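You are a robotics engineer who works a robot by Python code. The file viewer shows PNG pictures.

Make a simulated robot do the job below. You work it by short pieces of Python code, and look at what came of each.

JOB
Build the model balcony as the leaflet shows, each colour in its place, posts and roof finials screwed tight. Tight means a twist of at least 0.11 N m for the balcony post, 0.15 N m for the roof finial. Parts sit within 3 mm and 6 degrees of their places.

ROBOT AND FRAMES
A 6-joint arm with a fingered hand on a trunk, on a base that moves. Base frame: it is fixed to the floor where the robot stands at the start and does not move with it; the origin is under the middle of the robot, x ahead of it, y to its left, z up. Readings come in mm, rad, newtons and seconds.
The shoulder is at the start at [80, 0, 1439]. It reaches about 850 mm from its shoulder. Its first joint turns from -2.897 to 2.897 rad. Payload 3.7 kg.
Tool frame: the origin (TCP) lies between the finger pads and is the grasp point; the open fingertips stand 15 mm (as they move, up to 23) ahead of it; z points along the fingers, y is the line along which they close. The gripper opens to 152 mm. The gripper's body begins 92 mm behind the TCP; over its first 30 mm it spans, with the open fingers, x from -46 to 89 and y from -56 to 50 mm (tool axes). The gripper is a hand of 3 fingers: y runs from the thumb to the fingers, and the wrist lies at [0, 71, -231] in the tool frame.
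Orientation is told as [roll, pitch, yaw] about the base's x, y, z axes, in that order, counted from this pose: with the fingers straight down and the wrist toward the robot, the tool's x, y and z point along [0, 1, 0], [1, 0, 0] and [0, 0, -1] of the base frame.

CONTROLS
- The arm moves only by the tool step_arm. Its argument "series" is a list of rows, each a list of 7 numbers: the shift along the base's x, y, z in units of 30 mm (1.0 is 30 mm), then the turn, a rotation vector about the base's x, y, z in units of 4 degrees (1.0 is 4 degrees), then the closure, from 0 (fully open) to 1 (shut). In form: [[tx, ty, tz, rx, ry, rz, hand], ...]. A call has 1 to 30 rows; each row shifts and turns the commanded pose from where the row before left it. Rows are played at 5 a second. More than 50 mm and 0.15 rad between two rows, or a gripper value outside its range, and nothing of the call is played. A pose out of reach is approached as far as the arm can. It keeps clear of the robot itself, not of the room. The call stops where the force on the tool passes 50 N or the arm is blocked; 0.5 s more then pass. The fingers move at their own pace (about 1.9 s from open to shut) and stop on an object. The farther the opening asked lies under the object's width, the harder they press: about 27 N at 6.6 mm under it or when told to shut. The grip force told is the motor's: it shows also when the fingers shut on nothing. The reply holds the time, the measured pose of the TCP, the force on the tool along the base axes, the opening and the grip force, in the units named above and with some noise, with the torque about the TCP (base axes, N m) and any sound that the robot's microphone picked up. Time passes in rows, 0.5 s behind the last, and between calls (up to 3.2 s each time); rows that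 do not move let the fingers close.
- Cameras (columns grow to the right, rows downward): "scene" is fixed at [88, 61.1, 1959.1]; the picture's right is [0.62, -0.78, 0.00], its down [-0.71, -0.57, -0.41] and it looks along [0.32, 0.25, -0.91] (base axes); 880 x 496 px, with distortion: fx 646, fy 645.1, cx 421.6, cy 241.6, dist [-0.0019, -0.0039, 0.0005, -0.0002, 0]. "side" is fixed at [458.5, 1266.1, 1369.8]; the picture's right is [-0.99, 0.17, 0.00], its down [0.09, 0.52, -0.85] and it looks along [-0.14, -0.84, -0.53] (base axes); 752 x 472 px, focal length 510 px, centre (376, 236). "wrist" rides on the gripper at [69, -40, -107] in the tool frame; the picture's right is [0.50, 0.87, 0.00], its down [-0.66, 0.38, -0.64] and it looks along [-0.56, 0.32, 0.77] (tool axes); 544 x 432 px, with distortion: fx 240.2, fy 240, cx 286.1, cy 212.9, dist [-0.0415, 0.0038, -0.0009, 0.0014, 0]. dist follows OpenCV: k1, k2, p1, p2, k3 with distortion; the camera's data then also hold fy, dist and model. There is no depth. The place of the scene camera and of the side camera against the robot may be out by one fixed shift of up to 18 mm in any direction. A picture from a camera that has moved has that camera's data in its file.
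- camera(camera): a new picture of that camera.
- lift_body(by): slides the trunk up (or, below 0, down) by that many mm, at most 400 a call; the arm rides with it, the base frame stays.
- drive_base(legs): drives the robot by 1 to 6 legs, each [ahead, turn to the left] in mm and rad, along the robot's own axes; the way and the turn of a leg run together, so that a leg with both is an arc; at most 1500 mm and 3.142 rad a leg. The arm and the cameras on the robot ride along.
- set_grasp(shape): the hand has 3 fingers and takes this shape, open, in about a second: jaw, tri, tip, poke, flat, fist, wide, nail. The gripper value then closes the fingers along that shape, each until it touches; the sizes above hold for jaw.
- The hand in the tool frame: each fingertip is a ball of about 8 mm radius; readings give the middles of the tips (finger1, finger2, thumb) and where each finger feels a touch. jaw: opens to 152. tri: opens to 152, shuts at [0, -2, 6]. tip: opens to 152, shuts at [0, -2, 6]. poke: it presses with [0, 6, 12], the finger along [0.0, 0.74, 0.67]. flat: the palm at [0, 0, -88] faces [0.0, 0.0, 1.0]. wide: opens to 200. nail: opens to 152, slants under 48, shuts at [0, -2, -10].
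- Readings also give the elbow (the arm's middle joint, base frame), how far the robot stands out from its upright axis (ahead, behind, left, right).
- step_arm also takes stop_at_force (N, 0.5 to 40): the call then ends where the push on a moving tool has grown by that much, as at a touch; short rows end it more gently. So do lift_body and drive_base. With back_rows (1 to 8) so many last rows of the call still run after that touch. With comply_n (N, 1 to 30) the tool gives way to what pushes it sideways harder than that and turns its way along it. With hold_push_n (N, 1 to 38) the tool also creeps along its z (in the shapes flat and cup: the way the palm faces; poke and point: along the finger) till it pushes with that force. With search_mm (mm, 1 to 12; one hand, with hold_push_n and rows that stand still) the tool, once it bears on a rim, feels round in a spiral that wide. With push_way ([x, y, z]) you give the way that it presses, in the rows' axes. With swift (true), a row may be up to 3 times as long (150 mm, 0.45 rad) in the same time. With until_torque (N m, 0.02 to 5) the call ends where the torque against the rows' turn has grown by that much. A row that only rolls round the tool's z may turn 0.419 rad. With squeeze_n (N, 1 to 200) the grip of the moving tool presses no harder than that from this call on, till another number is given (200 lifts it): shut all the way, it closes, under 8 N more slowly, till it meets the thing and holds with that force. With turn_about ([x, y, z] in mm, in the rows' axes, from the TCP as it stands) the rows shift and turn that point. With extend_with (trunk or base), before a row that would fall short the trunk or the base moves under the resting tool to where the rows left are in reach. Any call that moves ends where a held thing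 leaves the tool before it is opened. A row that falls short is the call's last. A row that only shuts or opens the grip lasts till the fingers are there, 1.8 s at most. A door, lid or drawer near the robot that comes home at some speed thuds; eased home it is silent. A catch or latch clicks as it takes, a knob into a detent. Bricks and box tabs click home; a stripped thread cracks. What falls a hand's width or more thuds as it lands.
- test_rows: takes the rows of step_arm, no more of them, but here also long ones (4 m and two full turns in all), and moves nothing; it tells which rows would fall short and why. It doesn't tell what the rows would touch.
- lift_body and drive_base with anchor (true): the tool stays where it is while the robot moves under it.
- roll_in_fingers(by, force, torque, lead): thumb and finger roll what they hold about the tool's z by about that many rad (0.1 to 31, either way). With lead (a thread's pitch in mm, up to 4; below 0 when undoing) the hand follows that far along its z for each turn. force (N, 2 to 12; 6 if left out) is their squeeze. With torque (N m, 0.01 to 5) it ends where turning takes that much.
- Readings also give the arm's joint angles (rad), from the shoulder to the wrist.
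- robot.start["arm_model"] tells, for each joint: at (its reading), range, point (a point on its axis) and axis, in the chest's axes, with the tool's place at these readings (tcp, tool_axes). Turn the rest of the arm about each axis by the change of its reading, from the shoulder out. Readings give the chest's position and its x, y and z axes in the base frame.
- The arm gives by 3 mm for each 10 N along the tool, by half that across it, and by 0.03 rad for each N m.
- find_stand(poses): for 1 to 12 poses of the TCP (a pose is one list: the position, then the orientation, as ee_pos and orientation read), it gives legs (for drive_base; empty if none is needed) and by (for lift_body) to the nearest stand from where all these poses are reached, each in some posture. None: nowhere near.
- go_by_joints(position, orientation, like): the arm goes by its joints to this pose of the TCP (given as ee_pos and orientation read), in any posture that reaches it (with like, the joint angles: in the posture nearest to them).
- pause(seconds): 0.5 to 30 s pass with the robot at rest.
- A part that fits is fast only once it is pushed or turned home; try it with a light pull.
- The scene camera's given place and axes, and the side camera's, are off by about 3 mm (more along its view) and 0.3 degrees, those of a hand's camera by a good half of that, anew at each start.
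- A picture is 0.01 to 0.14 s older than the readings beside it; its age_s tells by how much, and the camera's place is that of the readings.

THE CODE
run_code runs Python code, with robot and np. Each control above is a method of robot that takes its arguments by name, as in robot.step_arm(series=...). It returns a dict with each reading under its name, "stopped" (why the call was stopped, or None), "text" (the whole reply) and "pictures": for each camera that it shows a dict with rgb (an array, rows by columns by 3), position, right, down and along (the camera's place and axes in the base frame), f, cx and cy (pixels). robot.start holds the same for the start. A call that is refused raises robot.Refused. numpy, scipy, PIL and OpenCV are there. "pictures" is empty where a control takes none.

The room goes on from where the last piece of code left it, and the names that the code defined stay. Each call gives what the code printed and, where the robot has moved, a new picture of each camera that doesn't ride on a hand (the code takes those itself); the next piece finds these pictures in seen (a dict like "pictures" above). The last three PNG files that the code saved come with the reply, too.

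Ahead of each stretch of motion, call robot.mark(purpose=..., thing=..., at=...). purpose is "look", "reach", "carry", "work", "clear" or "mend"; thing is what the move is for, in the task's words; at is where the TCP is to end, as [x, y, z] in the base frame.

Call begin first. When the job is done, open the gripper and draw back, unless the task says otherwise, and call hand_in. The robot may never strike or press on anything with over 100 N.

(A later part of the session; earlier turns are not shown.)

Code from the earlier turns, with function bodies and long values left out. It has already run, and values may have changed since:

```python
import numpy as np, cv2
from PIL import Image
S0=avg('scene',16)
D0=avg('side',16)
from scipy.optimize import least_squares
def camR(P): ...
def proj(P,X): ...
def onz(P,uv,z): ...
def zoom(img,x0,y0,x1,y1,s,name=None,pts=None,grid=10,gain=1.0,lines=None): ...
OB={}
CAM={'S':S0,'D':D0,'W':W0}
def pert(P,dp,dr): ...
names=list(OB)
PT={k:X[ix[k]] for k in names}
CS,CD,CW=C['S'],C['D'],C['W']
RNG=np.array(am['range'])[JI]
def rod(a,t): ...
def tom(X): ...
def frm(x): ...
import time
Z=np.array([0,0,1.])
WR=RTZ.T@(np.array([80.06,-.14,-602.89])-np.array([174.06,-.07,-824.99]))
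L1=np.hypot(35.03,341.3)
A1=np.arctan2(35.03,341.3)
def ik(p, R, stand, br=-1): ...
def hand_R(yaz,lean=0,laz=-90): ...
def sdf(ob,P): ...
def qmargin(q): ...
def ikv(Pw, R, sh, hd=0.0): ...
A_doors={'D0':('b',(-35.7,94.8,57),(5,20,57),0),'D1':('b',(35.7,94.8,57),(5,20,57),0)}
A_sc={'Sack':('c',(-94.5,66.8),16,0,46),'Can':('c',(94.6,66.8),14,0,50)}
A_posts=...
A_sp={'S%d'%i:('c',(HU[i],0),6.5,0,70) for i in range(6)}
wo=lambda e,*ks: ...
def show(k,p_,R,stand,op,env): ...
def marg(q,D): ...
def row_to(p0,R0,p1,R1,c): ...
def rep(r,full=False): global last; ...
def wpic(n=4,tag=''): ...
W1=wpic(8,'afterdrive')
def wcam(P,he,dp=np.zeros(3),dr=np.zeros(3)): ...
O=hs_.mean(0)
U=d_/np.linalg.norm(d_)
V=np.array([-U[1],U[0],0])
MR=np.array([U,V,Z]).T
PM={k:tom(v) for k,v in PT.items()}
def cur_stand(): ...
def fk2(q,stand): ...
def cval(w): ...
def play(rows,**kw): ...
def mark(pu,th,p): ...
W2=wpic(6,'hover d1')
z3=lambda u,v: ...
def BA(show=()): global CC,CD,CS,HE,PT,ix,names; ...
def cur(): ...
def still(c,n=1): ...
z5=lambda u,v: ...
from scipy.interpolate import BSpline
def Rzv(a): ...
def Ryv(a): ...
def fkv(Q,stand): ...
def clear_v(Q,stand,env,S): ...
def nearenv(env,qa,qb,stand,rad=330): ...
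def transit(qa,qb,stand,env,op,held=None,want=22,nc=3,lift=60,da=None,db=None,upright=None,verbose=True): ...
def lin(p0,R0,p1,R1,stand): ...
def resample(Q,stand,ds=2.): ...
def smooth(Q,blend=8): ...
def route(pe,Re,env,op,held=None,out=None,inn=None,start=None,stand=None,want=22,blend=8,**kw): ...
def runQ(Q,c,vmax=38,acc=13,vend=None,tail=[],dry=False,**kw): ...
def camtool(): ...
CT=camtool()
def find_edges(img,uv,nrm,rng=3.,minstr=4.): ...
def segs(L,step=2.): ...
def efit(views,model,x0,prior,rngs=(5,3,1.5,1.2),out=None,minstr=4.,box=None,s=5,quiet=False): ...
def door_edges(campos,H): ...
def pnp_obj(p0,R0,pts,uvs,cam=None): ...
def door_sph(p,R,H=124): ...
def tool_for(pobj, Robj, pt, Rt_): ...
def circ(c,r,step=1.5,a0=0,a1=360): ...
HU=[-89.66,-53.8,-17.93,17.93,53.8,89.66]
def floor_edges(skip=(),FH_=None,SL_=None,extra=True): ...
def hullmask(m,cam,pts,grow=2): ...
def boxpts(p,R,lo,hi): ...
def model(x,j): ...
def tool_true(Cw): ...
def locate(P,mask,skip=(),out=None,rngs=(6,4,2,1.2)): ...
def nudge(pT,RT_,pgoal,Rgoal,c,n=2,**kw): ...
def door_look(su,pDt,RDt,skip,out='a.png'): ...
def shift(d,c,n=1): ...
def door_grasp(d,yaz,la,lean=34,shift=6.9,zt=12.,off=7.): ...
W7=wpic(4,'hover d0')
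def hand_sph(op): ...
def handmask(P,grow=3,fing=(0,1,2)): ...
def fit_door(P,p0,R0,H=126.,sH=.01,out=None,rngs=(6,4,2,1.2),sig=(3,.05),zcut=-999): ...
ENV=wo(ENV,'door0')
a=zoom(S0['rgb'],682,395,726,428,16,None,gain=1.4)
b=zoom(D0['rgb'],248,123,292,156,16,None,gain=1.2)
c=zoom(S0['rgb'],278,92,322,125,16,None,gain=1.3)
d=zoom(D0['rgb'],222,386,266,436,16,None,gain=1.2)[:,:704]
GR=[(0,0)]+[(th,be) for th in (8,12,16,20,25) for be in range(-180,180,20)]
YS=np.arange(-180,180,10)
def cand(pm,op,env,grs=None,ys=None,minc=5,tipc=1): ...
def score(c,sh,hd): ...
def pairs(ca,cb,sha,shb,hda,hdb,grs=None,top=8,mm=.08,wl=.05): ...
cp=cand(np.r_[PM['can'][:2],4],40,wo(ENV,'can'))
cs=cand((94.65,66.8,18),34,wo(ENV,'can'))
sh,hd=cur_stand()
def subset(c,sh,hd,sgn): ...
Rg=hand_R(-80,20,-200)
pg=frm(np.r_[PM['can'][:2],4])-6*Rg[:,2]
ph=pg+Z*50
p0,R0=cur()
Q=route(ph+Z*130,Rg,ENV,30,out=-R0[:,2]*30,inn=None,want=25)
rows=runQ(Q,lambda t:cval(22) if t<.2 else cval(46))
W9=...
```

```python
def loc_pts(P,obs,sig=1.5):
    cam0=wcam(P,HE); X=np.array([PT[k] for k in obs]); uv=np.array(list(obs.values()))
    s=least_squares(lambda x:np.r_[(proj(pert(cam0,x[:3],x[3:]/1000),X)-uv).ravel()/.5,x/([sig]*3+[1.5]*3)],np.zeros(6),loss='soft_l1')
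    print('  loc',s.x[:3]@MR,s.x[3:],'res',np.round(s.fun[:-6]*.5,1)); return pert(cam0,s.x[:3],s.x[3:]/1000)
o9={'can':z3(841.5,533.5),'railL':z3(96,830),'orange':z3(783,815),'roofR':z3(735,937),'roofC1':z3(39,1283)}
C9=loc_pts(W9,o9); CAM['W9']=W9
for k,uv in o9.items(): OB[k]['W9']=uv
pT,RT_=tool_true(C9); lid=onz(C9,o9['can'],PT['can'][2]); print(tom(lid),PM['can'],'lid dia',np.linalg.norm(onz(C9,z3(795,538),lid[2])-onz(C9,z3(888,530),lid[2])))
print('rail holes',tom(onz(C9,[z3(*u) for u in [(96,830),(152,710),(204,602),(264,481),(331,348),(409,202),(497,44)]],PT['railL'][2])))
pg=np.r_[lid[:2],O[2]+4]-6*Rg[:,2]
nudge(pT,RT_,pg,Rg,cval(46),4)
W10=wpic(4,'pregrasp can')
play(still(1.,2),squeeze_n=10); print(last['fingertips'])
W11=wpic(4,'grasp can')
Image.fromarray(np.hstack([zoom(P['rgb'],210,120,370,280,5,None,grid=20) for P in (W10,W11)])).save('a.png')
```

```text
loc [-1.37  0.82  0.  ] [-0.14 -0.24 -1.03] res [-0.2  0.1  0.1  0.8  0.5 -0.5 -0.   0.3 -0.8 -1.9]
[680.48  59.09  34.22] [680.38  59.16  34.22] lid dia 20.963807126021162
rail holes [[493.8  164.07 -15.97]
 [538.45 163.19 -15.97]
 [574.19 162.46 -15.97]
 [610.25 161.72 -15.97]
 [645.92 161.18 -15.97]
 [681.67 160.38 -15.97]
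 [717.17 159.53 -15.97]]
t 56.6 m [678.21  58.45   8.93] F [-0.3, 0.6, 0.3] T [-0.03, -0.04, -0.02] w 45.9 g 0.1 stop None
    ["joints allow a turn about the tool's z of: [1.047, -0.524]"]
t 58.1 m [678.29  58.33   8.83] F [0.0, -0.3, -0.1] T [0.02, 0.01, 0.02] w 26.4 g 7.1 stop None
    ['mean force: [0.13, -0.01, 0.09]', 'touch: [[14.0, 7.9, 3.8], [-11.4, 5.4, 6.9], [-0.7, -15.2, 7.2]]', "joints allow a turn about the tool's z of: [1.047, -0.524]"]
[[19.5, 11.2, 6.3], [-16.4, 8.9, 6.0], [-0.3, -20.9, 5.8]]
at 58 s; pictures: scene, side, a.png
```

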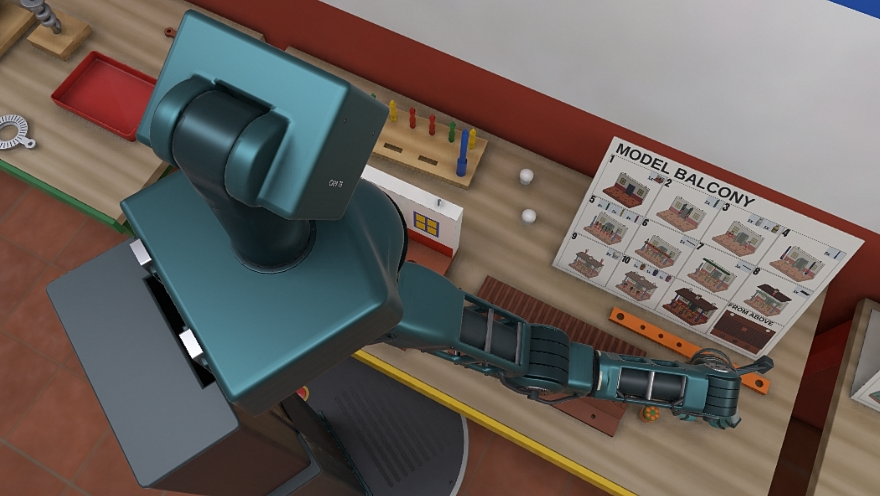

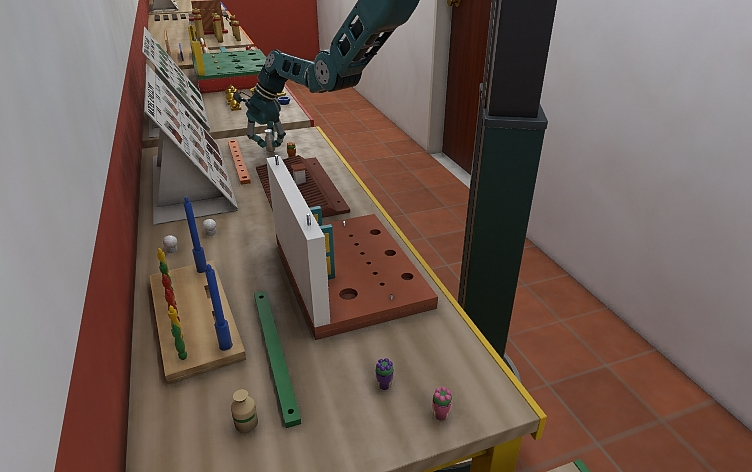

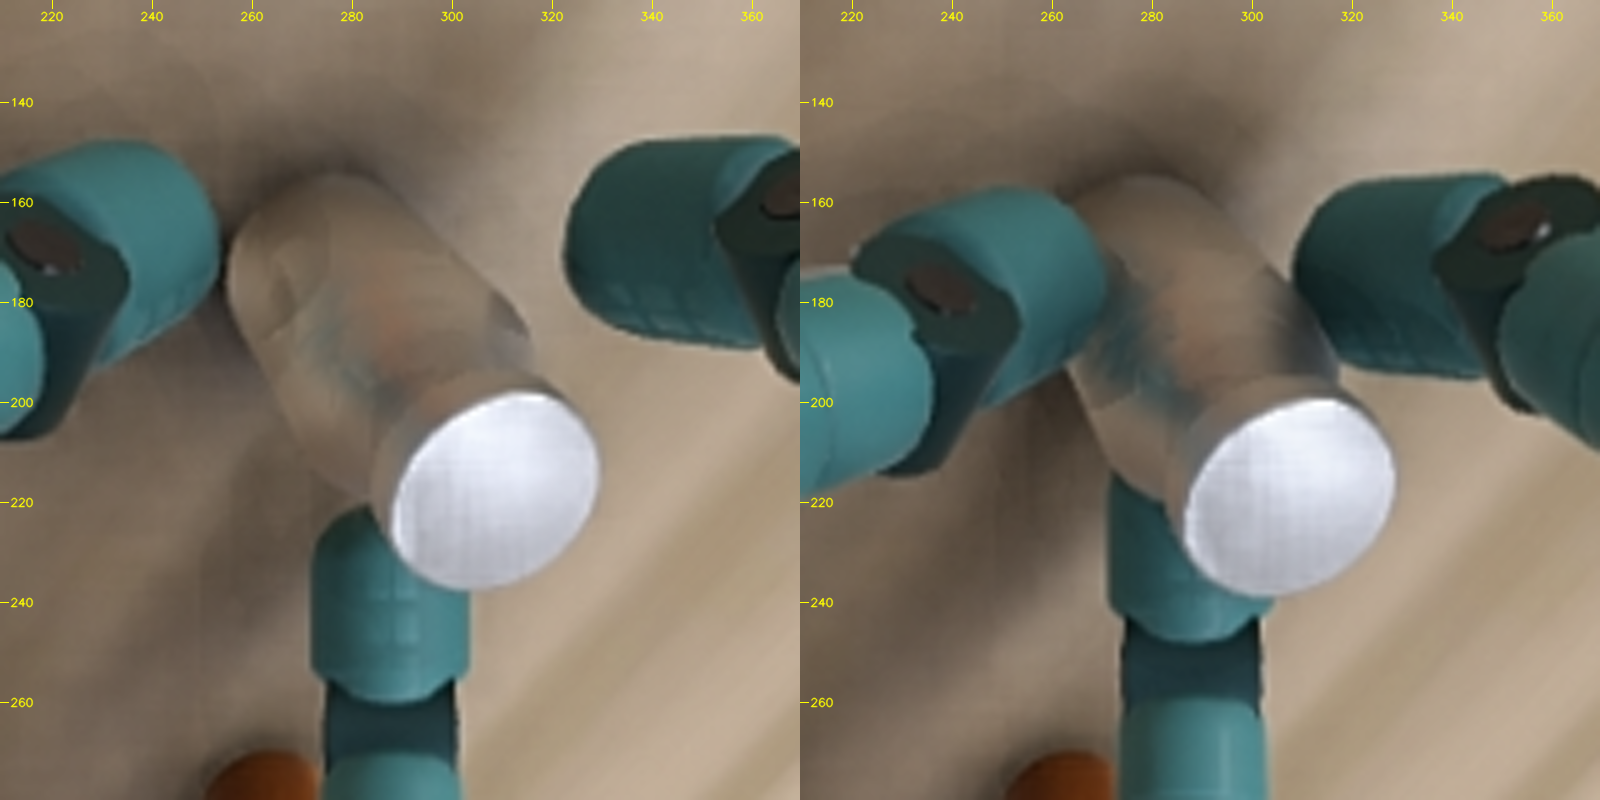

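```python
def efit(views,model,x0,prior,rngs=(5,3,1.5,1.2),out=None,minstr=4.,box=None,s=5,quiet=False,extra=None,ret_img=False):
    x=np.array(x0,float); x0=x.copy(); prior=np.array(prior,float)
    for rg in rngs:
        obs=[]
        for j,(img,mask) in enumerate(views):
            mm=model(x,j); Pn,Tn,cam=mm[:3]; uv=proj(cam,Pn); t=proj(cam,Pn+Tn*.05)-uv; t/=np.linalg.norm(t,axis=1,keepdims=True)+1e-12; nr=np.c_[-t[:,1],t[:,0]]
            uv=np.clip(uv,-50,2000); off,ok=find_edges(img,uv,nr,rg,minstr); cc=(Pn-cam['position'])@camR(cam).T; ok&=(cc[:,2]>20)&(np.hypot(cc[:,0],cc[:,1])<2*cc[:,2])
            if len(mm)>3: ok&=mm[3]()
            if mask is not None: ok&=mask[np.clip(uv[:,1].astype(int),0,img.shape[0]-1),np.clip(uv[:,0].astype(int),0,img.shape[1]-1)]==0
            obs.append((uv+nr*off[:,None],nr,ok))
        def res(x):
            r=[]
            for j,(e,nr,ok) in enumerate(obs):
                Pn,Tn,cam=model(x,j)[:3]; q=(((proj(cam,Pn[ok])-e[ok])*nr[ok]).sum(1))/.3 if ok.any() else np.zeros(0); fs=1.5 if rg<2 else 4
                r.append(np.sign(q)*fs*np.sqrt(np.log1p((q/fs)**2)))
            return np.concatenate(r+[(x-x0)/prior]+([extra(x)] if extra else []))
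        sol=least_squares(res,x,x_scale=prior); x=sol.x
    nn=sum(o[2].sum() for o in obs); rr=sol.fun[:nn]*.3
    try: sd=np.sqrt(np.diag(np.linalg.inv(sol.jac.T@sol.jac)))
    except Exception: sd=None
    if not quiet: print('  efit n',nn,'med %.2f'%(np.median(np.abs(rr)) if nn else -1),'inl %.2f'%(np.mean(np.abs(rr)<.45) if nn else 0),'x',x,'sd',sd)
    if out:
        ims=[]
        for j in range(len(views)):
            Pn,Tn,cam=model(x,j)[:3]; uv=proj(cam,Pn)[obs[j][2]]; img=views[j][0]
            if len(uv)==0: continue
            bx=box or (max(0,int(uv[:,0].min())-20),max(0,int(uv[:,1].min())-20),min(img.shape[1],int(uv[:,0].max())+20),min(img.shape[0],int(uv[:,1].max())+20)); s=max(2,min(9,int(900/max(bx[2]-bx[0],bx[3]-bx[1]))))
            c=zoom(np.clip(img,0,255).astype(np.uint8),*bx,s,None,grid=20,gain=1.2)
            for p_ in uv: cv2.circle(c,(int(round((p_[0]-bx[0]+.5)*s-.5)),int(round((p_[1]-bx[1]+.5)*s-.5))),1,(0,255,0) ,-1)
            ims.append(c)
        if ims:
            Hh=max(i.shape[0] for i in ims); Image.fromarray(np.hstack([np.pad(i,((0,Hh-i.shape[0]),(0,0),(0,0))) for i in ims])).save(out)
    return x
def lathe(prof,p,ax,campos,rims=(),step=1.2,ref=None,zmin=-1e9):
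    """prof: (z,r) polyline bottom to top; silhouettes of its segments and the rim circles listed by index"""
    prof=np.array(prof,float); ref=prof if ref is None else np.array(ref,float); ax=ax/np.linalg.norm(ax); c=campos-p; h=c@ax; e1=c-h*ax; d=np.linalg.norm(e1); e1=e1/d; e2=np.cross(ax,e1)
    P=[];T=[];G=[]
    for i in range(len(prof)-1):
        (z0,r0),(z1,r1)=prof[i],prof[i+1]; dz=ref[i+1,0]-ref[i,0]
        if dz<.8: continue
        n=max(1,int(dz/step)); t=(np.arange(n)+.5)/n; z=z0+(z1-z0)*t; r=r0+(r1-r0)*t; k=(r1-r0)/(z1-z0); cs_=(r+k*(h-z))/d; g=np.abs(cs_)<.97; cs_=np.clip(cs_,-.999,.999)
        for sg in (1,-1):
            rad=cs_[:,None]*e1+sg*np.sqrt(1-cs_**2)[:,None]*e2; P.append(p+z[:,None]*ax+r[:,None]*rad); T.append(ax+k*rad); G.append(g&(z>zmin))
    for i in rims:
        z,r=prof[i]; n=max(12,int(2*np.pi*ref[i,1]/step)); a=2*np.pi*(np.arange(n)+.5)/n; rad=np.cos(a)[:,None]*e1+np.sin(a)[:,None]*e2
        P.append(p+z*ax+r*rad); T.append(np.cross(ax,rad)); G.append(np.full(n,z>=zmin))
    P,T,G=np.vstack(P),np.vstack(T),np.concatenate(G)
    def vis():
        v=campos-P; v/=np.linalg.norm(v,axis=1,keepdims=True); s=np.r_[.4,.8,np.arange(1.5,120,1.)]; X=P[:,None]+v[:,None]*s[None,:,None]-p; z=X@ax; rr=np.linalg.norm(X-z[...,None]*ax,axis=2)
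        zz=prof[:,0]+np.arange(len(prof))*1e-6
        return G&~((rr<np.interp(z,zz,prof[:,1],left=0,right=0)-.06)&(z>zz[0]+.03)&(z<zz[-1]-.03)).any(1)
    return P,T,vis
def perp(ax):
    a=np.cross(ax,[1,0,0] if abs(ax[0])<.8 else [0,1,0]); a/=np.linalg.norm(a); return a,np.cross(ax,a)
def fit_lathe(P,prof,rims,p0,ax0,zp,sig=(1.5,1.,5.),mask=None,out=None,rngs=(5,3,1.5,1.2),zmin=-1e9,minstr=3.,step=1.2,quiet=False,more=None):
    """pose of a turned part in the tool frame; pivot at height zp; sig: lateral mm, axial mm, tilt deg"""
    a,b=perp(ax0); piv=p0+ax0*zp
    def pose(x):
        ax=ax0+np.radians(x[3])*a+np.radians(x[4])*b; ax/=np.linalg.norm(ax); return piv+x[0]*a+x[1]*b+x[2]*ax0-ax*zp,ax
    views=[(P['f32'],handmask(P,2,(0,2)) if mask is None else mask)]; camsL=[CT]
    for (img,cam,mk_) in (more or []): views.append((img,mk_)); camsL.append(cam)
    def model(x,j):
        p,ax=pose(x); Pn,Tn,vis=lathe(prof,p,ax,camsL[j]['position'],rims,step*(1 if j==0 else 2),zmin=zmin); return Pn,Tn,camsL[j],vis
    return pose(efit(views,model,np.zeros(5),[sig[0],sig[0],sig[1],sig[2],sig[2]],rngs,out,minstr,quiet=quiet))
# can profile from the upright picture
ax0=Rg.T@Z; pb0=np.array([0,0,6.])-ax0*30
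def canprof(x): return [(0,x[3]),(x[4],x[3]),(52,8),(x[6]-3.5,8),(x[6]-3.5,x[5]),(x[6],x[5])]
a_,b_=perp(ax0); x0=np.array([0,0,0,13.6,42,10.5,60.3])
def model(x,j):
    Pn,Tn,vis=lathe(canprof(x),pb0+x[0]*a_+x[1]*b_+x[2]*ax0,ax0,CT['position'],(0,5),1.,ref=canprof(x0)); return Pn,Tn,CT,vis
x=efit([(W10['f32'],handmask(W10,2,(0,2)))],model,x0,[2,2,.7,.6,2,.5,.5],(6,4,2,1.2),'a.png',2.)
CANP=canprof(x); pb0=pb0+x[0]*a_+x[1]*b_+x[2]*ax0; print('axis at tips',pb0+ax0*(6-pb0[2])/ax0[2])
pb1,ax1=fit_lathe(W11,CANP,(0,5),pb0,ax0,30,(1.5,.4,4),out='b.png',minstr=2.); print(pb1-pb0,np.degrees(np.arccos(ax1@ax0)),'axis at tips',pb1+ax1*(6-pb1[2])/ax1[2],'tips mean',W11['tips'].mean(0))
```

```text
efit n 188 med 0.16 inl 0.88 x [-0.52 -0.37  0.18 14.13 42.02 10.42 60.44] sd [0.27 0.15 0.6  0.07 2.   0.05 0.26]
axis at tips [0.42 0.53 6.  ]
  efit n 113 med 0.16 inl 0.90 x [-0.38  0.11  0.34  1.61  1.16] sd [0.08 0.05 0.14 0.1  0.07]
[0.58 1.23 0.02] 1.9831277559539426 axis at tips [0.33 0.92 6.  ] tips mean [ 0.93 -0.27  6.03]
at 58 s; pictures: a.png, b.png
```

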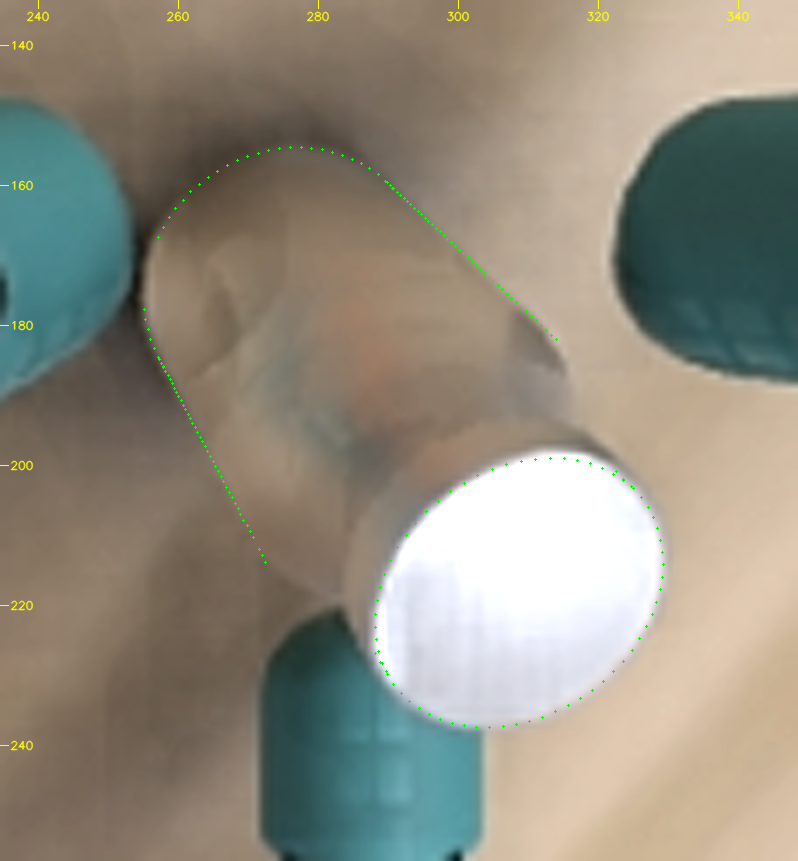

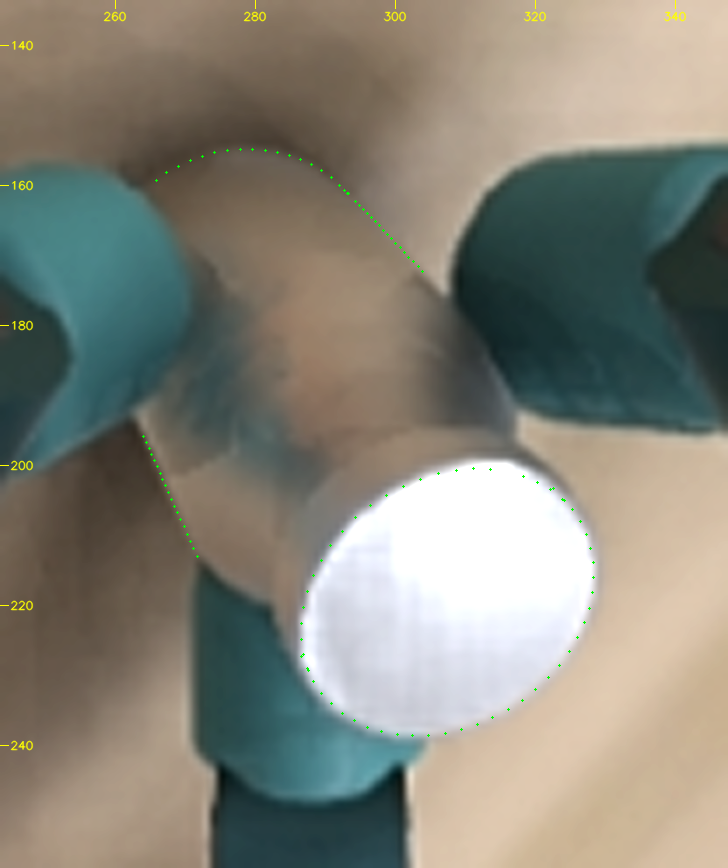

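```python
def align(Rplan,ax):
    a=Rplan@ax; v=np.cross(a,Z); s=np.linalg.norm(v)
    return (rod(v/s,np.arctan2(s,a@Z)) if s>1e-9 else np.eye(3))@Rplan
def tool_lathe(pm,Rplan,pb,ax):
    R=align(Rplan,ax); return frm(pm)-R@pb,R
def lathe_sph(pb,ax,H,r): 
    zs=np.linspace(r*.8,H-r*.8,max(2,int(H/r))); return np.c_[pb+zs[:,None]*ax,np.full(len(zs),r*1.08)]
def lathe_mask(m,cam,pb,ax,prof,grow=2):
    a,b=perp(ax); t=np.linspace(0,2*np.pi,20); pts=np.vstack([pb+z*ax+r*(np.cos(t)[:,None]*a+np.sin(t)[:,None]*b) for z,r in prof]); return hullmask(m,cam,pts,grow)
ENV=wo(ENV,'can')
Rpl=hand_R(10,20,-110)
ps,Rs=tool_lathe((94.65,66.8,-12),Rpl,pb1,ax1); show('final',tom(ps),Rs,cur_stand(),34,ENV)
Q=route(ps+Z*19,Rs,ENV,27,held=lathe_sph(pb1,ax1,60,14),out=Z*35,inn=-Z*20+V*6,want=25,upright=(ax1,20))
mark('carry','milk can',ps)
r=runQ(Q,1.,vmax=36,acc=10,squeeze_n=12); print(last['fingertips'])
W12=wpic(4,'hover canh'); zoom(W12['rgb'],0,0,544,432,3,'a.png',grid=20)
pb2,ax2=fit_lathe(W12,CANP,(0,5),pb1,ax1,30,(1.,.6,4),out='b.png',minstr=2.,rngs=(8,5,3,1.5,1.2)); print(pb2-pb1,np.degrees(np.arccos(ax1@ax2)))
```

```text
final [-0.51 -0.4   2.33  0.6  -1.73  1.47] 310 [(3.6, 'floor', 'fing'), (5.3, 'wall', 'cam'), (11.1, 'D1', 'fing')]
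  clear: [(-5.1, 'table', 'held', 0.0), (3.1, 'floor', 'held', 1.0), (5.3, 'wall', 'cam', 1.0), (12.4, 'D1', 'fing', 1.0), (14.5, 'wall', 'fing', 0.97), (14.9, 'table', 'fing', 0.0)]
  q min [-0.51 -0.44  0.88  0.39 -1.94  1.34] max [ 0.76  0.67  2.5   0.83 -1.23  2.05] margin 0.07
  length 696 top 113
25 rows: would fall short: row 19, 20, 21, 22, 23, 24, 25 (row 19: the arm would meet the robot's body; short by 27.0 mm and 0.122 rad; the last pose is in reach with the trunk moved by -50.0 mm; with extend_with the robot looks for a place from which the rows are in reach)
[[19.5, 11.2, 6.3], [-16.4, 8.9, 6.0], [-0.3, -20.9, 5.8]]
  efit n 113 med 0.16 inl 0.89 x [ 0.04 -0.02  0.06  0.01 -0.02] sd [0.08 0.05 0.15 0.1  0.07]
[ 0.03 -0.03 -0.06] 0.022249336201121534
at 58 s; pictures: scene, side, a.png, b.png
```

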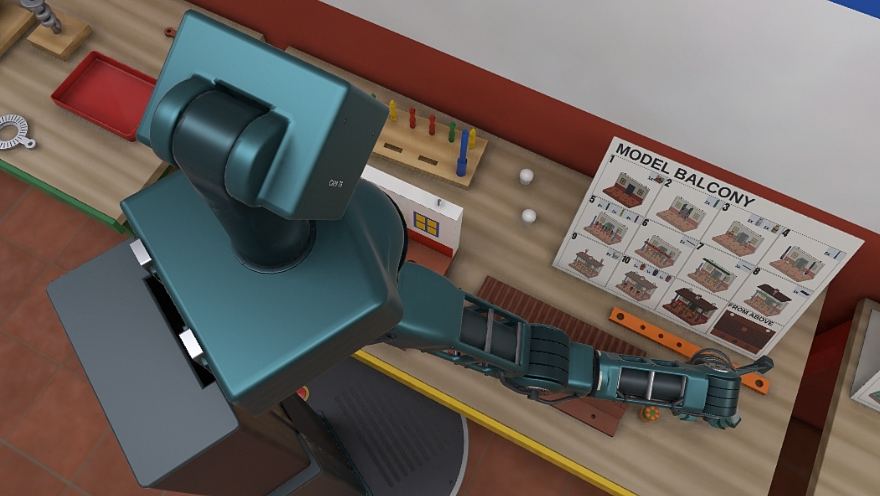

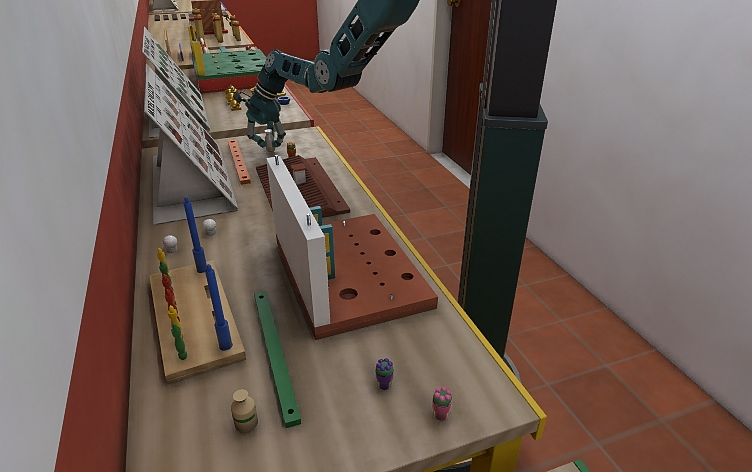

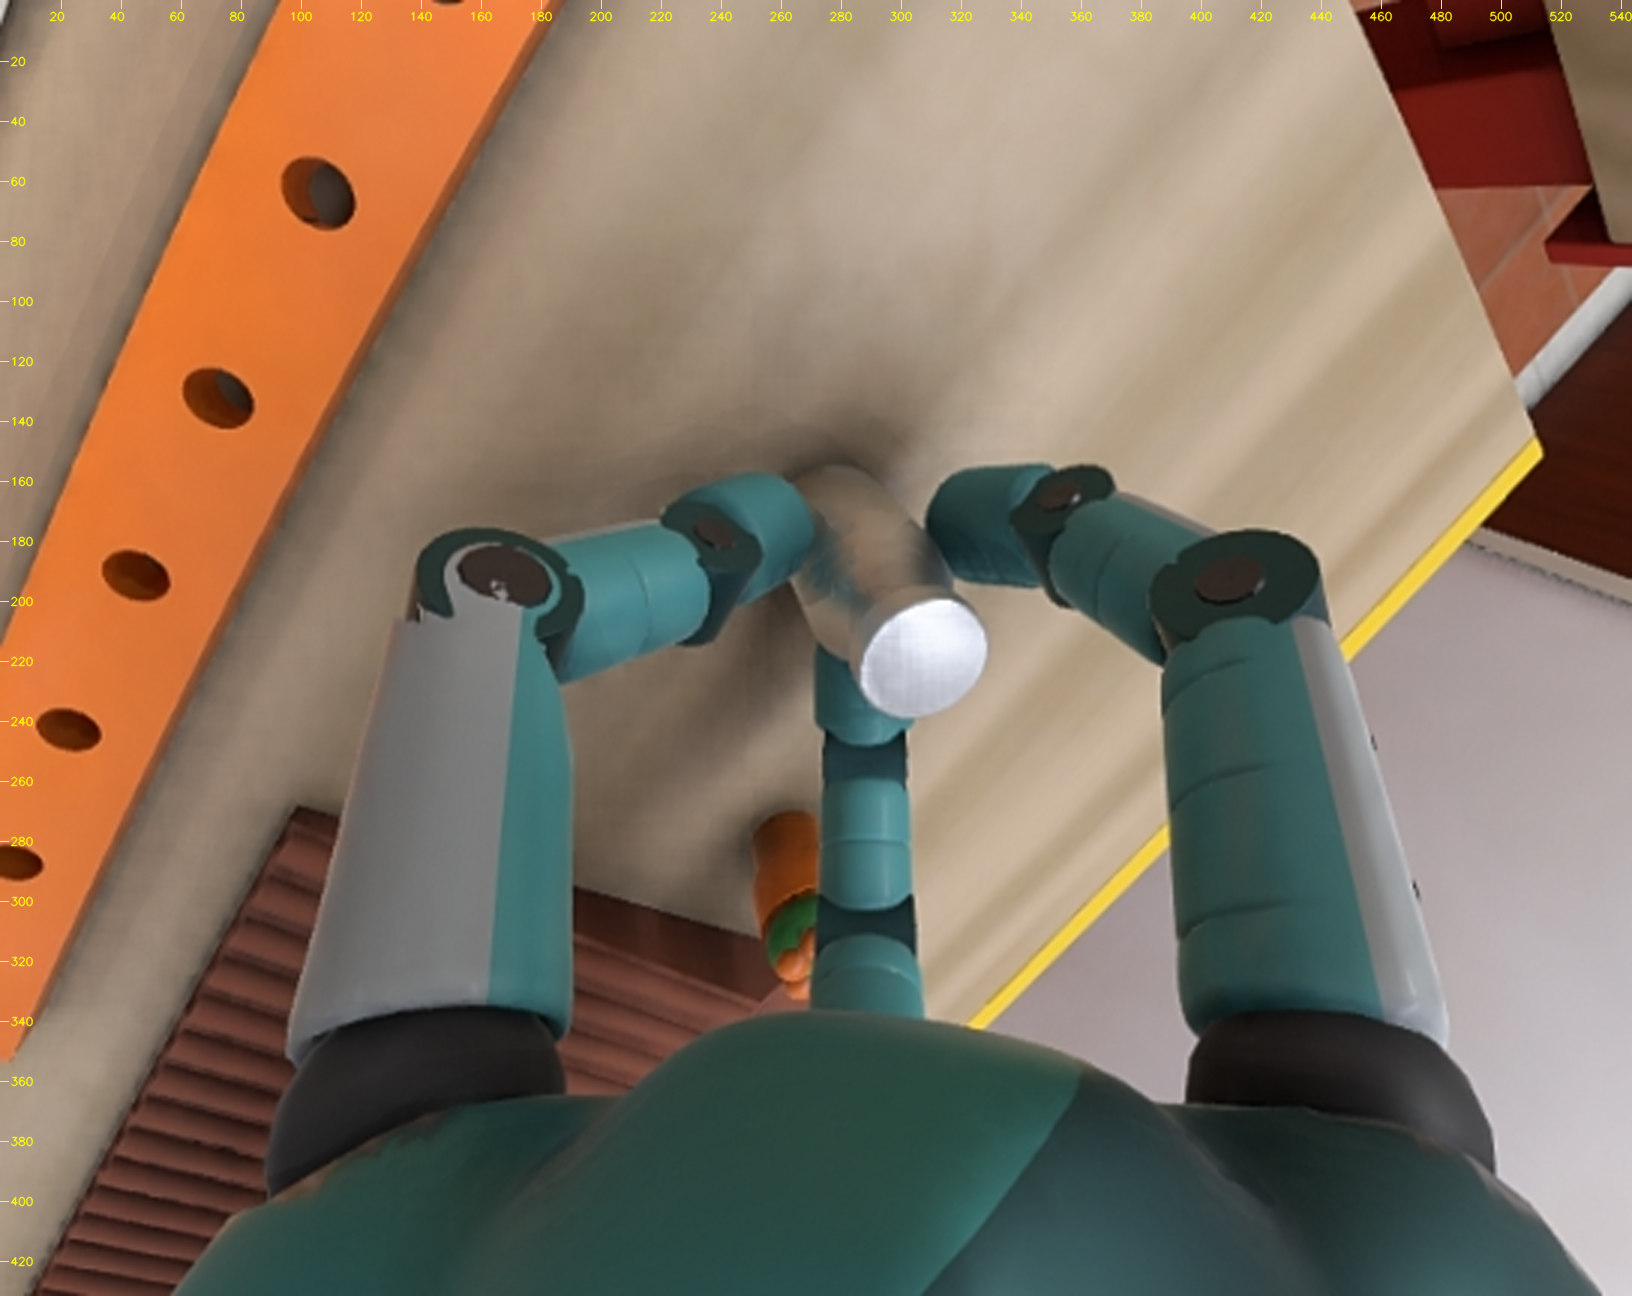

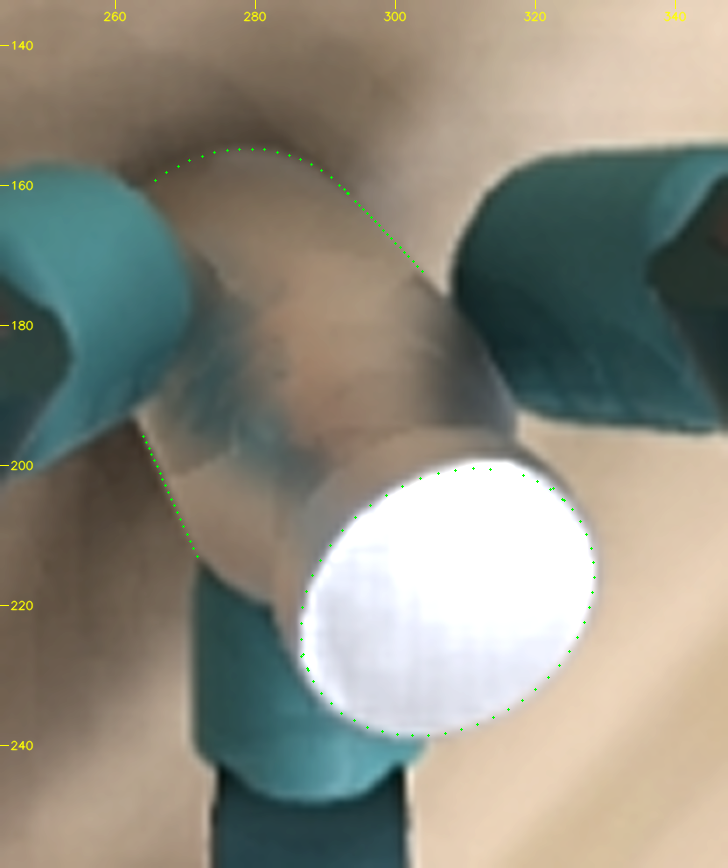

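```python
def probe(qs,n=6):
    stand=cur_stand(); p0,R0=cur(); qa=ik(p0,R0,stand)[0]; rows=[]
    for q in qs:
        for t in np.linspace(0,1,n+1)[1:]:
            p1,R1=fk2(qa+(q-qa)*t,stand); rows.append([float(x) for x in row_to(p0,R0,p1,R1,1.)]); p0,R0=p1,R1
        qa=q
    return robot.test_rows(series=rows)['text'].split('\n')[0]
stand=cur_stand(); qc=ik(*cur(),stand)[0]; print(qc)
for q1 in (0,-.3,-.6,-.9,-1.2,-1.5,.6,.9):
    lo,hi=-1.0,0.
    for it in range(5):
        mid=(lo+hi)/2; t=probe([np.array([q1,.2,2.,.3,-1.4,1.5]),np.array([q1,mid,2.2,.3,-1.4,1.5])],4)
        if t.startswith('every'): hi=mid
        else: lo=mid; tl=t
    el=fkv(np.array([[q1,hi,2.2,0,0,0]]),(np.array([80,0,stand[0][2]]),0))[2][0]
    print(q1,round(hi,2),'elbow',el,tl[:110])
```

```text
[ 0.74  0.67  0.88  0.51 -1.23  1.53]
0 -0.38 elbow [-12.41   0.   977.37] would fall short: row 8 (row 8: the arm would meet the robot's body; short by 9.0 mm and 0.017 rad; the last p
-0.3 -0.34 elbow [  1.62 -24.25 974.65] would fall short: row 8 (row 8: the arm would meet the robot's body; short by 6.0 mm and 0.0 rad; the last pos
-0.6 -0.38 elbow [  3.73 -52.18 977.37] would fall short: row 8 (row 8: the arm would meet the robot's body; short by 10.0 mm and 0.017 rad; the last 
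-0.9 -0.47 elbow [  3.58 -96.3  987.47] would fall short: row 8 (row 8: the arm would meet the robot's body; short by 14.0 mm and 0.017 rad; the last 
-1.2 -0.88 elbow [  -6.79 -223.23 1062.12] would fall short: row 8 (row 8: the arm would meet the robot's body; short by 18.0 mm and 0.035 rad; another p
-1.5 -0.91 elbow [  62.52 -246.45 1069.73] would fall short: row 8 (row 8: the arm can't take that pose from this posture; short by 28.0 mm and 0.035 rad
0.6 -0.38 elbow [  3.73  52.18 977.37] would fall short: row 8 (row 8: the arm would meet the robot's body; short by 11.0 mm and 0.017 rad; the last 
0.9 -0.47 elbow [  3.58  96.3  987.47] would fall short: row 8 (row 8: the arm would meet the robot's body; short by 10.0 mm and 0.017 rad; the last
at 58 s; pictures: scene, side
```

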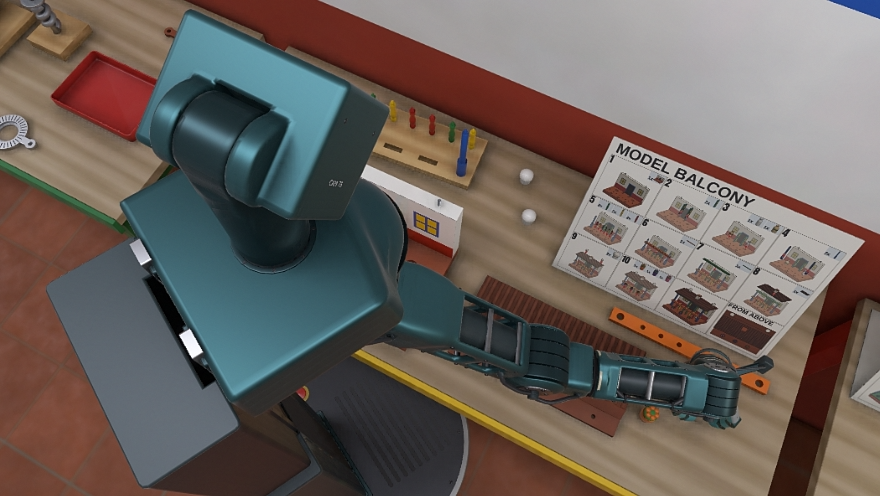

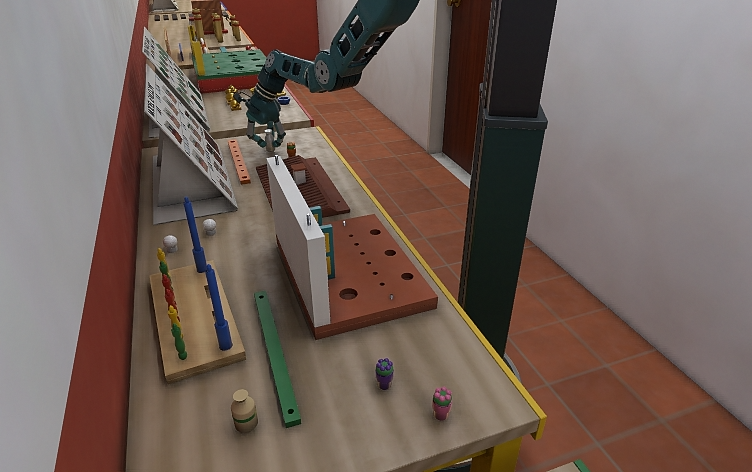

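```python
def elb_marg(q):
    rho=L1*np.sin(q[:,1]+A1); ex=80+rho*np.cos(q[:,0]); ey=np.abs(rho*np.sin(q[:,0]))
    return np.maximum(ex-5,ey-205)
def marg(q,D): return np.minimum.reduce([(600-D)/150,2.566-q[:,2],2.86-np.abs(q[:,3]),q[:,4]+2.007,-.15-q[:,4],3.0-np.abs(q[:,5]),q[:,1]+.8,elb_marg(q)/150])
def transit(qa,qb,stand,env,op,held=None,want=22,nc=3,lift=60,da=None,db=None,upright=None,verbose=True):
    S=hand_sph(op)[0]; S=S[(np.arange(len(S))%2==0)|(S[:,3]>12.8)]
    if held is not None: S=np.vstack([S,held])
    env=nearenv(env,qa,qb,stand,200); n=nc+2; k=3; kn=np.r_[[0]*k,np.linspace(0,1,n-k+1),[1]*k]; ts=np.linspace(0,1,33)
    Bm=BSpline.design_matrix(ts,kn,k).toarray(); gre=np.array([kn[i+1:i+k+1].mean() for i in range(n)])
    c0=clear_v(np.array([qa,qb]),stand,env,S)[0]; mq=min(.07,qmargin(qa),qmargin(qb)); me=min(10,elb_marg(np.array([qa,qb])).min())
    def ctrl(x): return np.vstack([qa,x.reshape(nc,6),qb])
    def resid(x):
        Q=Bm@ctrl(x); d,p,R=clear_v(Q,stand,env,S)
        dp=np.diff(p,axis=0); sa=np.r_[0,np.cumsum(np.linalg.norm(dp,axis=1))]
        need=np.minimum(want,np.minimum(c0[0]-.5+.3*sa,c0[1]-.5+.3*(sa[-1]-sa)))
        r=[dp.ravel()/6,np.diff(R,axis=0).ravel()*150/6,np.diff(Q,axis=0).ravel()*60/6,np.maximum(0,need-d)*2.5,np.maximum(0,me-elb_marg(Q))*3,
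           np.maximum(0,RNG[:,0]+mq-Q).ravel()*400,np.maximum(0,Q-RNG[:,1]+mq).ravel()*400,np.maximum(0,Q[:,4]+.3)*300,np.maximum(0,.4-Q[:,2])*100]
        if da is not None: r.append((dp[0]/np.linalg.norm(dp[0])-da)*12)
        if db is not None: r.append((dp[-1]/np.linalg.norm(dp[-1])-db)*12)
        if upright is not None: r.append(((R@upright[0])[:,:2]*upright[1]).ravel())
        return np.concatenate(r)
    best=None
    for lf in (lift,lift*2.5,0):
        X=[]
        for t in gre[1:-1]:
            q=qa+(qb-qa)*t; p,R=fk2(q,stand); q2=ik(p+Z*lf*np.sin(np.pi*t)**.5,R,stand)[0]
            X.append(q2 if np.abs(q2-q).max()<1.3 else q)
        s=least_squares(resid,np.ravel(X),x_scale=.1,max_nfev=30)
        if best is None or s.cost<best.cost: best=s
    return BSpline.design_matrix(np.linspace(0,1,300),kn,k).toarray()@ctrl(best.x)
e2={**wo(ENV,'sack'),'Can':A_sc['Can']}; e3={**wo(e2,'postL','postR'),**A_sc,**A_posts}
CN={}
t0=time.time()
CN['sackp']=cand(np.r_[PM['sack'][:2],2],44,e2); CN['sacks']=cand((-94.65,66.8,16.5),37,e2,tipc=0.5)
for i in range(6):
    CN['sp%d'%i]=cand(np.r_[PM['sp%d'%i][:2],44],22,wo(e3,'sp%d'%i))
    outer={k:v for k,v in A_sp.items() if abs(HU[int(k[1])])>abs(HU[i])+1 or (i==3 and k=='S2')}
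    CN['h%d'%i]=cand((HU[i],0,54),17,{**e3,**outer},minc=4)
CN['pLp']=cand(np.r_[PM['postL'][:2],118],26,wo(e2,'postL'),GR[:1]);CN['pRp']=cand(np.r_[PM['postR'][:2],118],26,wo(e2,'postR'),GR[:1])
CN['pLs']=cand((-134.4,0,139),26,e2,GR[:1]);CN['pRs']=cand((134.4,0,139),26,e2,GR[:1])
print(time.time()-t0,{k:len(v['idx']) for k,v in CN.items()})
for i in range(6): print(i,sorted(set(GR[g][0] for g in CN['h%d'%i]['idx'][:,0])))
print('sack',sorted(set(GR[g][0] for g in CN['sacks']['idx'][:,0])))
hdA=np.radians(11.5+48)
def nset(k,sh,mm=.08):
    m,q,D=score(CN[k],sh,hdA); return [set(CN[k]['idx'][(m>mm)&(q[:,5]*s>0),0]) for s in (1,-1)],[int(((m>mm)&(q[:,5]*s>0)).sum()) for s in (1,-1)]
PAIR=[('sackp','sacks'),('sp2','h0'),('sp3','h5'),('sp1','h1'),('sp5','h4'),('sp0','h2'),('sp4','h3')]
for z in (1470,1430,1390):
    print('z',z)
    for v in (-150,-180,-210):
        row=[]
        for u in (-60,-20,20,60):
            sh=frm([u,v,z-O[2]]); s=''
            for a,b in PAIR:
                A_,B_=nset(a,sh)[0],nset(b,sh)[0]; x=(len(A_[0]&B_[0])>0)+2*(len(A_[1]&B_[1])>0); s+='-AB*'[x]
            s+=' '+','.join('%d|%d'%tuple(nset(k,sh)[1]) for k in('pLp','pLs','pRp','pRs')); row.append(s)
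        print(v,' ; '.join(row))
```

```text
28.451619625091553 {'sackp': 2806, 'sacks': 94, 'sp0': 859, 'h0': 704, 'sp1': 146, 'h1': 865, 'sp2': 141, 'h2': 910, 'sp3': 108, 'h3': 4, 'sp4': 108, 'h4': 863, 'sp5': 439, 'h5': 704, 'pLp': 36, 'pRp': 31, 'pLs': 36, 'pRs': 36}
0 [8, 12, 16, 20, 25]
1 [0, 8, 12, 16, 20, 25]
2 [0, 8, 12, 16, 20, 25]
3 [25]
4 [0, 8, 12, 16, 20, 25]
5 [8, 12, 16, 20, 25]
sack [8, 12, 16, 20, 25]
z 1470
-150 -AA*-*- 12|12,0|0,8|9,8|7 ; -ABAAA- 10|10,1|0,9|9,7|8 ; -ABAA-- 10|10,3|2,9|10,8|8 ; -BB-*-- 8|8,4|5,10|10,5|0
-180 ------- 9|9,2|0,6|6,8|8 ; ------- 8|8,2|2,7|7,8|8 ; ------- 7|8,4|4,7|8,8|7 ; ------- 6|6,7|7,8|8,8|4
-210 ------- 7|7,4|2,3|3,8|8 ; ------- 5|6,5|4,5|4,8|8 ; ------- 5|4,7|7,5|5,8|8 ; ------- 4|4,8|8,5|5,8|8
z 1430
-150 *A****- 9|10,0|0,10|11,7|6 ; *A*AA*- 10|10,1|0,11|11,6|7 ; BA*--A- 11|12,2|1,10|11,6|7 ; --B-AA- 10|10,4|5,11|10,4|0
-180 BA*A-*- 11|10,2|0,8|8,7|7 ; -A*AA*- 10|10,2|1,9|9,7|7 ; -AB-AA- 9|9,4|3,9|10,7|6 ; -BB-AA- 8|8,7|7,10|10,7|2
-210 -AAA-B- 9|8,4|2,6|6,7|7 ; ------- 7|8,5|3,7|6,7|7 ; ------- 7|6,7|7,7|7,6|7 ; ------- 5|6,7|7,7|7,7|7
z 1390
-150 ******- 8|8,0|0,9|10,6|5 ; *A*-*B- 9|9,0|0,9|9,5|5 ; *-A-*-- 9|9,1|1,9|9,2|1 ; BBA-*-- 10|10,5|6,9|9,0|0
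-180 ******- 9|9,2|0,10|10,5|6 ; ******- 10|10,2|2,11|10,6|5 ; B-*AAA- 11|10,4|4,10|10,5|5 ; --*-A-- 9|10,6|5,10|10,3|2
-210 *A*A**- 10|10,4|2,7|7,6|6 ; BA*AA*- 9|9,5|4,8|8,6|6 ; -AB-AA- 9|8,6|6,8|9,5|6 ; --B-AA- 7|8,6|6,9|9,5|6
at 58 s; pictures: none, as the robot has not moved
```

```python
zoom(W7['rgb'],90,25,440,200,4,'a.png',gain=1.3)
zoom(W2['rgb'],30,30,350,140,5,'b.png',gain=1.3)
P=W7; C7=loc_pts(W7,{'sp0':z3(338,233),'sp1':z3(603,201),'sp2':z3(820,183),'sp3':z3(984,167),'sp4':z3(1116,157),'sp5':z3(1228,151),'postR':z3(1440,475),'rkBR':z3(1138,27),'fin0':z3(1280,175),'fin1':z3(1266,358),'d0c':z3(932,521),'d0a':z3(775,610),'can':z3(1474,563),'purple':z3(173,1094)})
SPP0=[(0,6),(6,6),(8,3.8),(12,4.2),(22,6.5),(30,6),(42,4),(48,4.6),(53,6.3),(60,6.3),(60,3.2),(66,3.2),(69,1.5)]
ims=[]
for cam,img,i in ((CC['W1'],W1['rgb'],1),(CC['W1'],W1['rgb'],3),(C7,W7['rgb'],5),(CD,D0['rgb'],0)):
    pb=frm(np.r_[PM['sp%d'%i][:2],-10]); Pn,Tn,vis=lathe(SPP0,pb,Z,cam['position'],(0,9),1.5); uv=proj(cam,Pn[vis()]); c=uv.mean(0).astype(int)
    ims.append(zoom(img,c[0]-36,c[1]-28,c[0]+36,c[1]+28,10,None,pts=uv[::2],gain=1.3))
Image.fromarray(np.vstack([np.hstack(ims[:2]),np.hstack(ims[2:])])).save('c.png')
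```

```text
loc [1.1  0.33 1.42] [-0.04 -0.84 -0.52] res [ 0.4  0.   0.6 -0.1  0.1  0.1  0.2  0.4  0.1  0.   0.1 -0.3 -0.   0.6  0.1 -0.8 -0.3 -0.3 -0.8 -0.2 -0.3 -1.1 -0.9  0.6  0.3  0.  -0.5  0.1]
at 58 s; pictures: a.png, b.png, c.png
```

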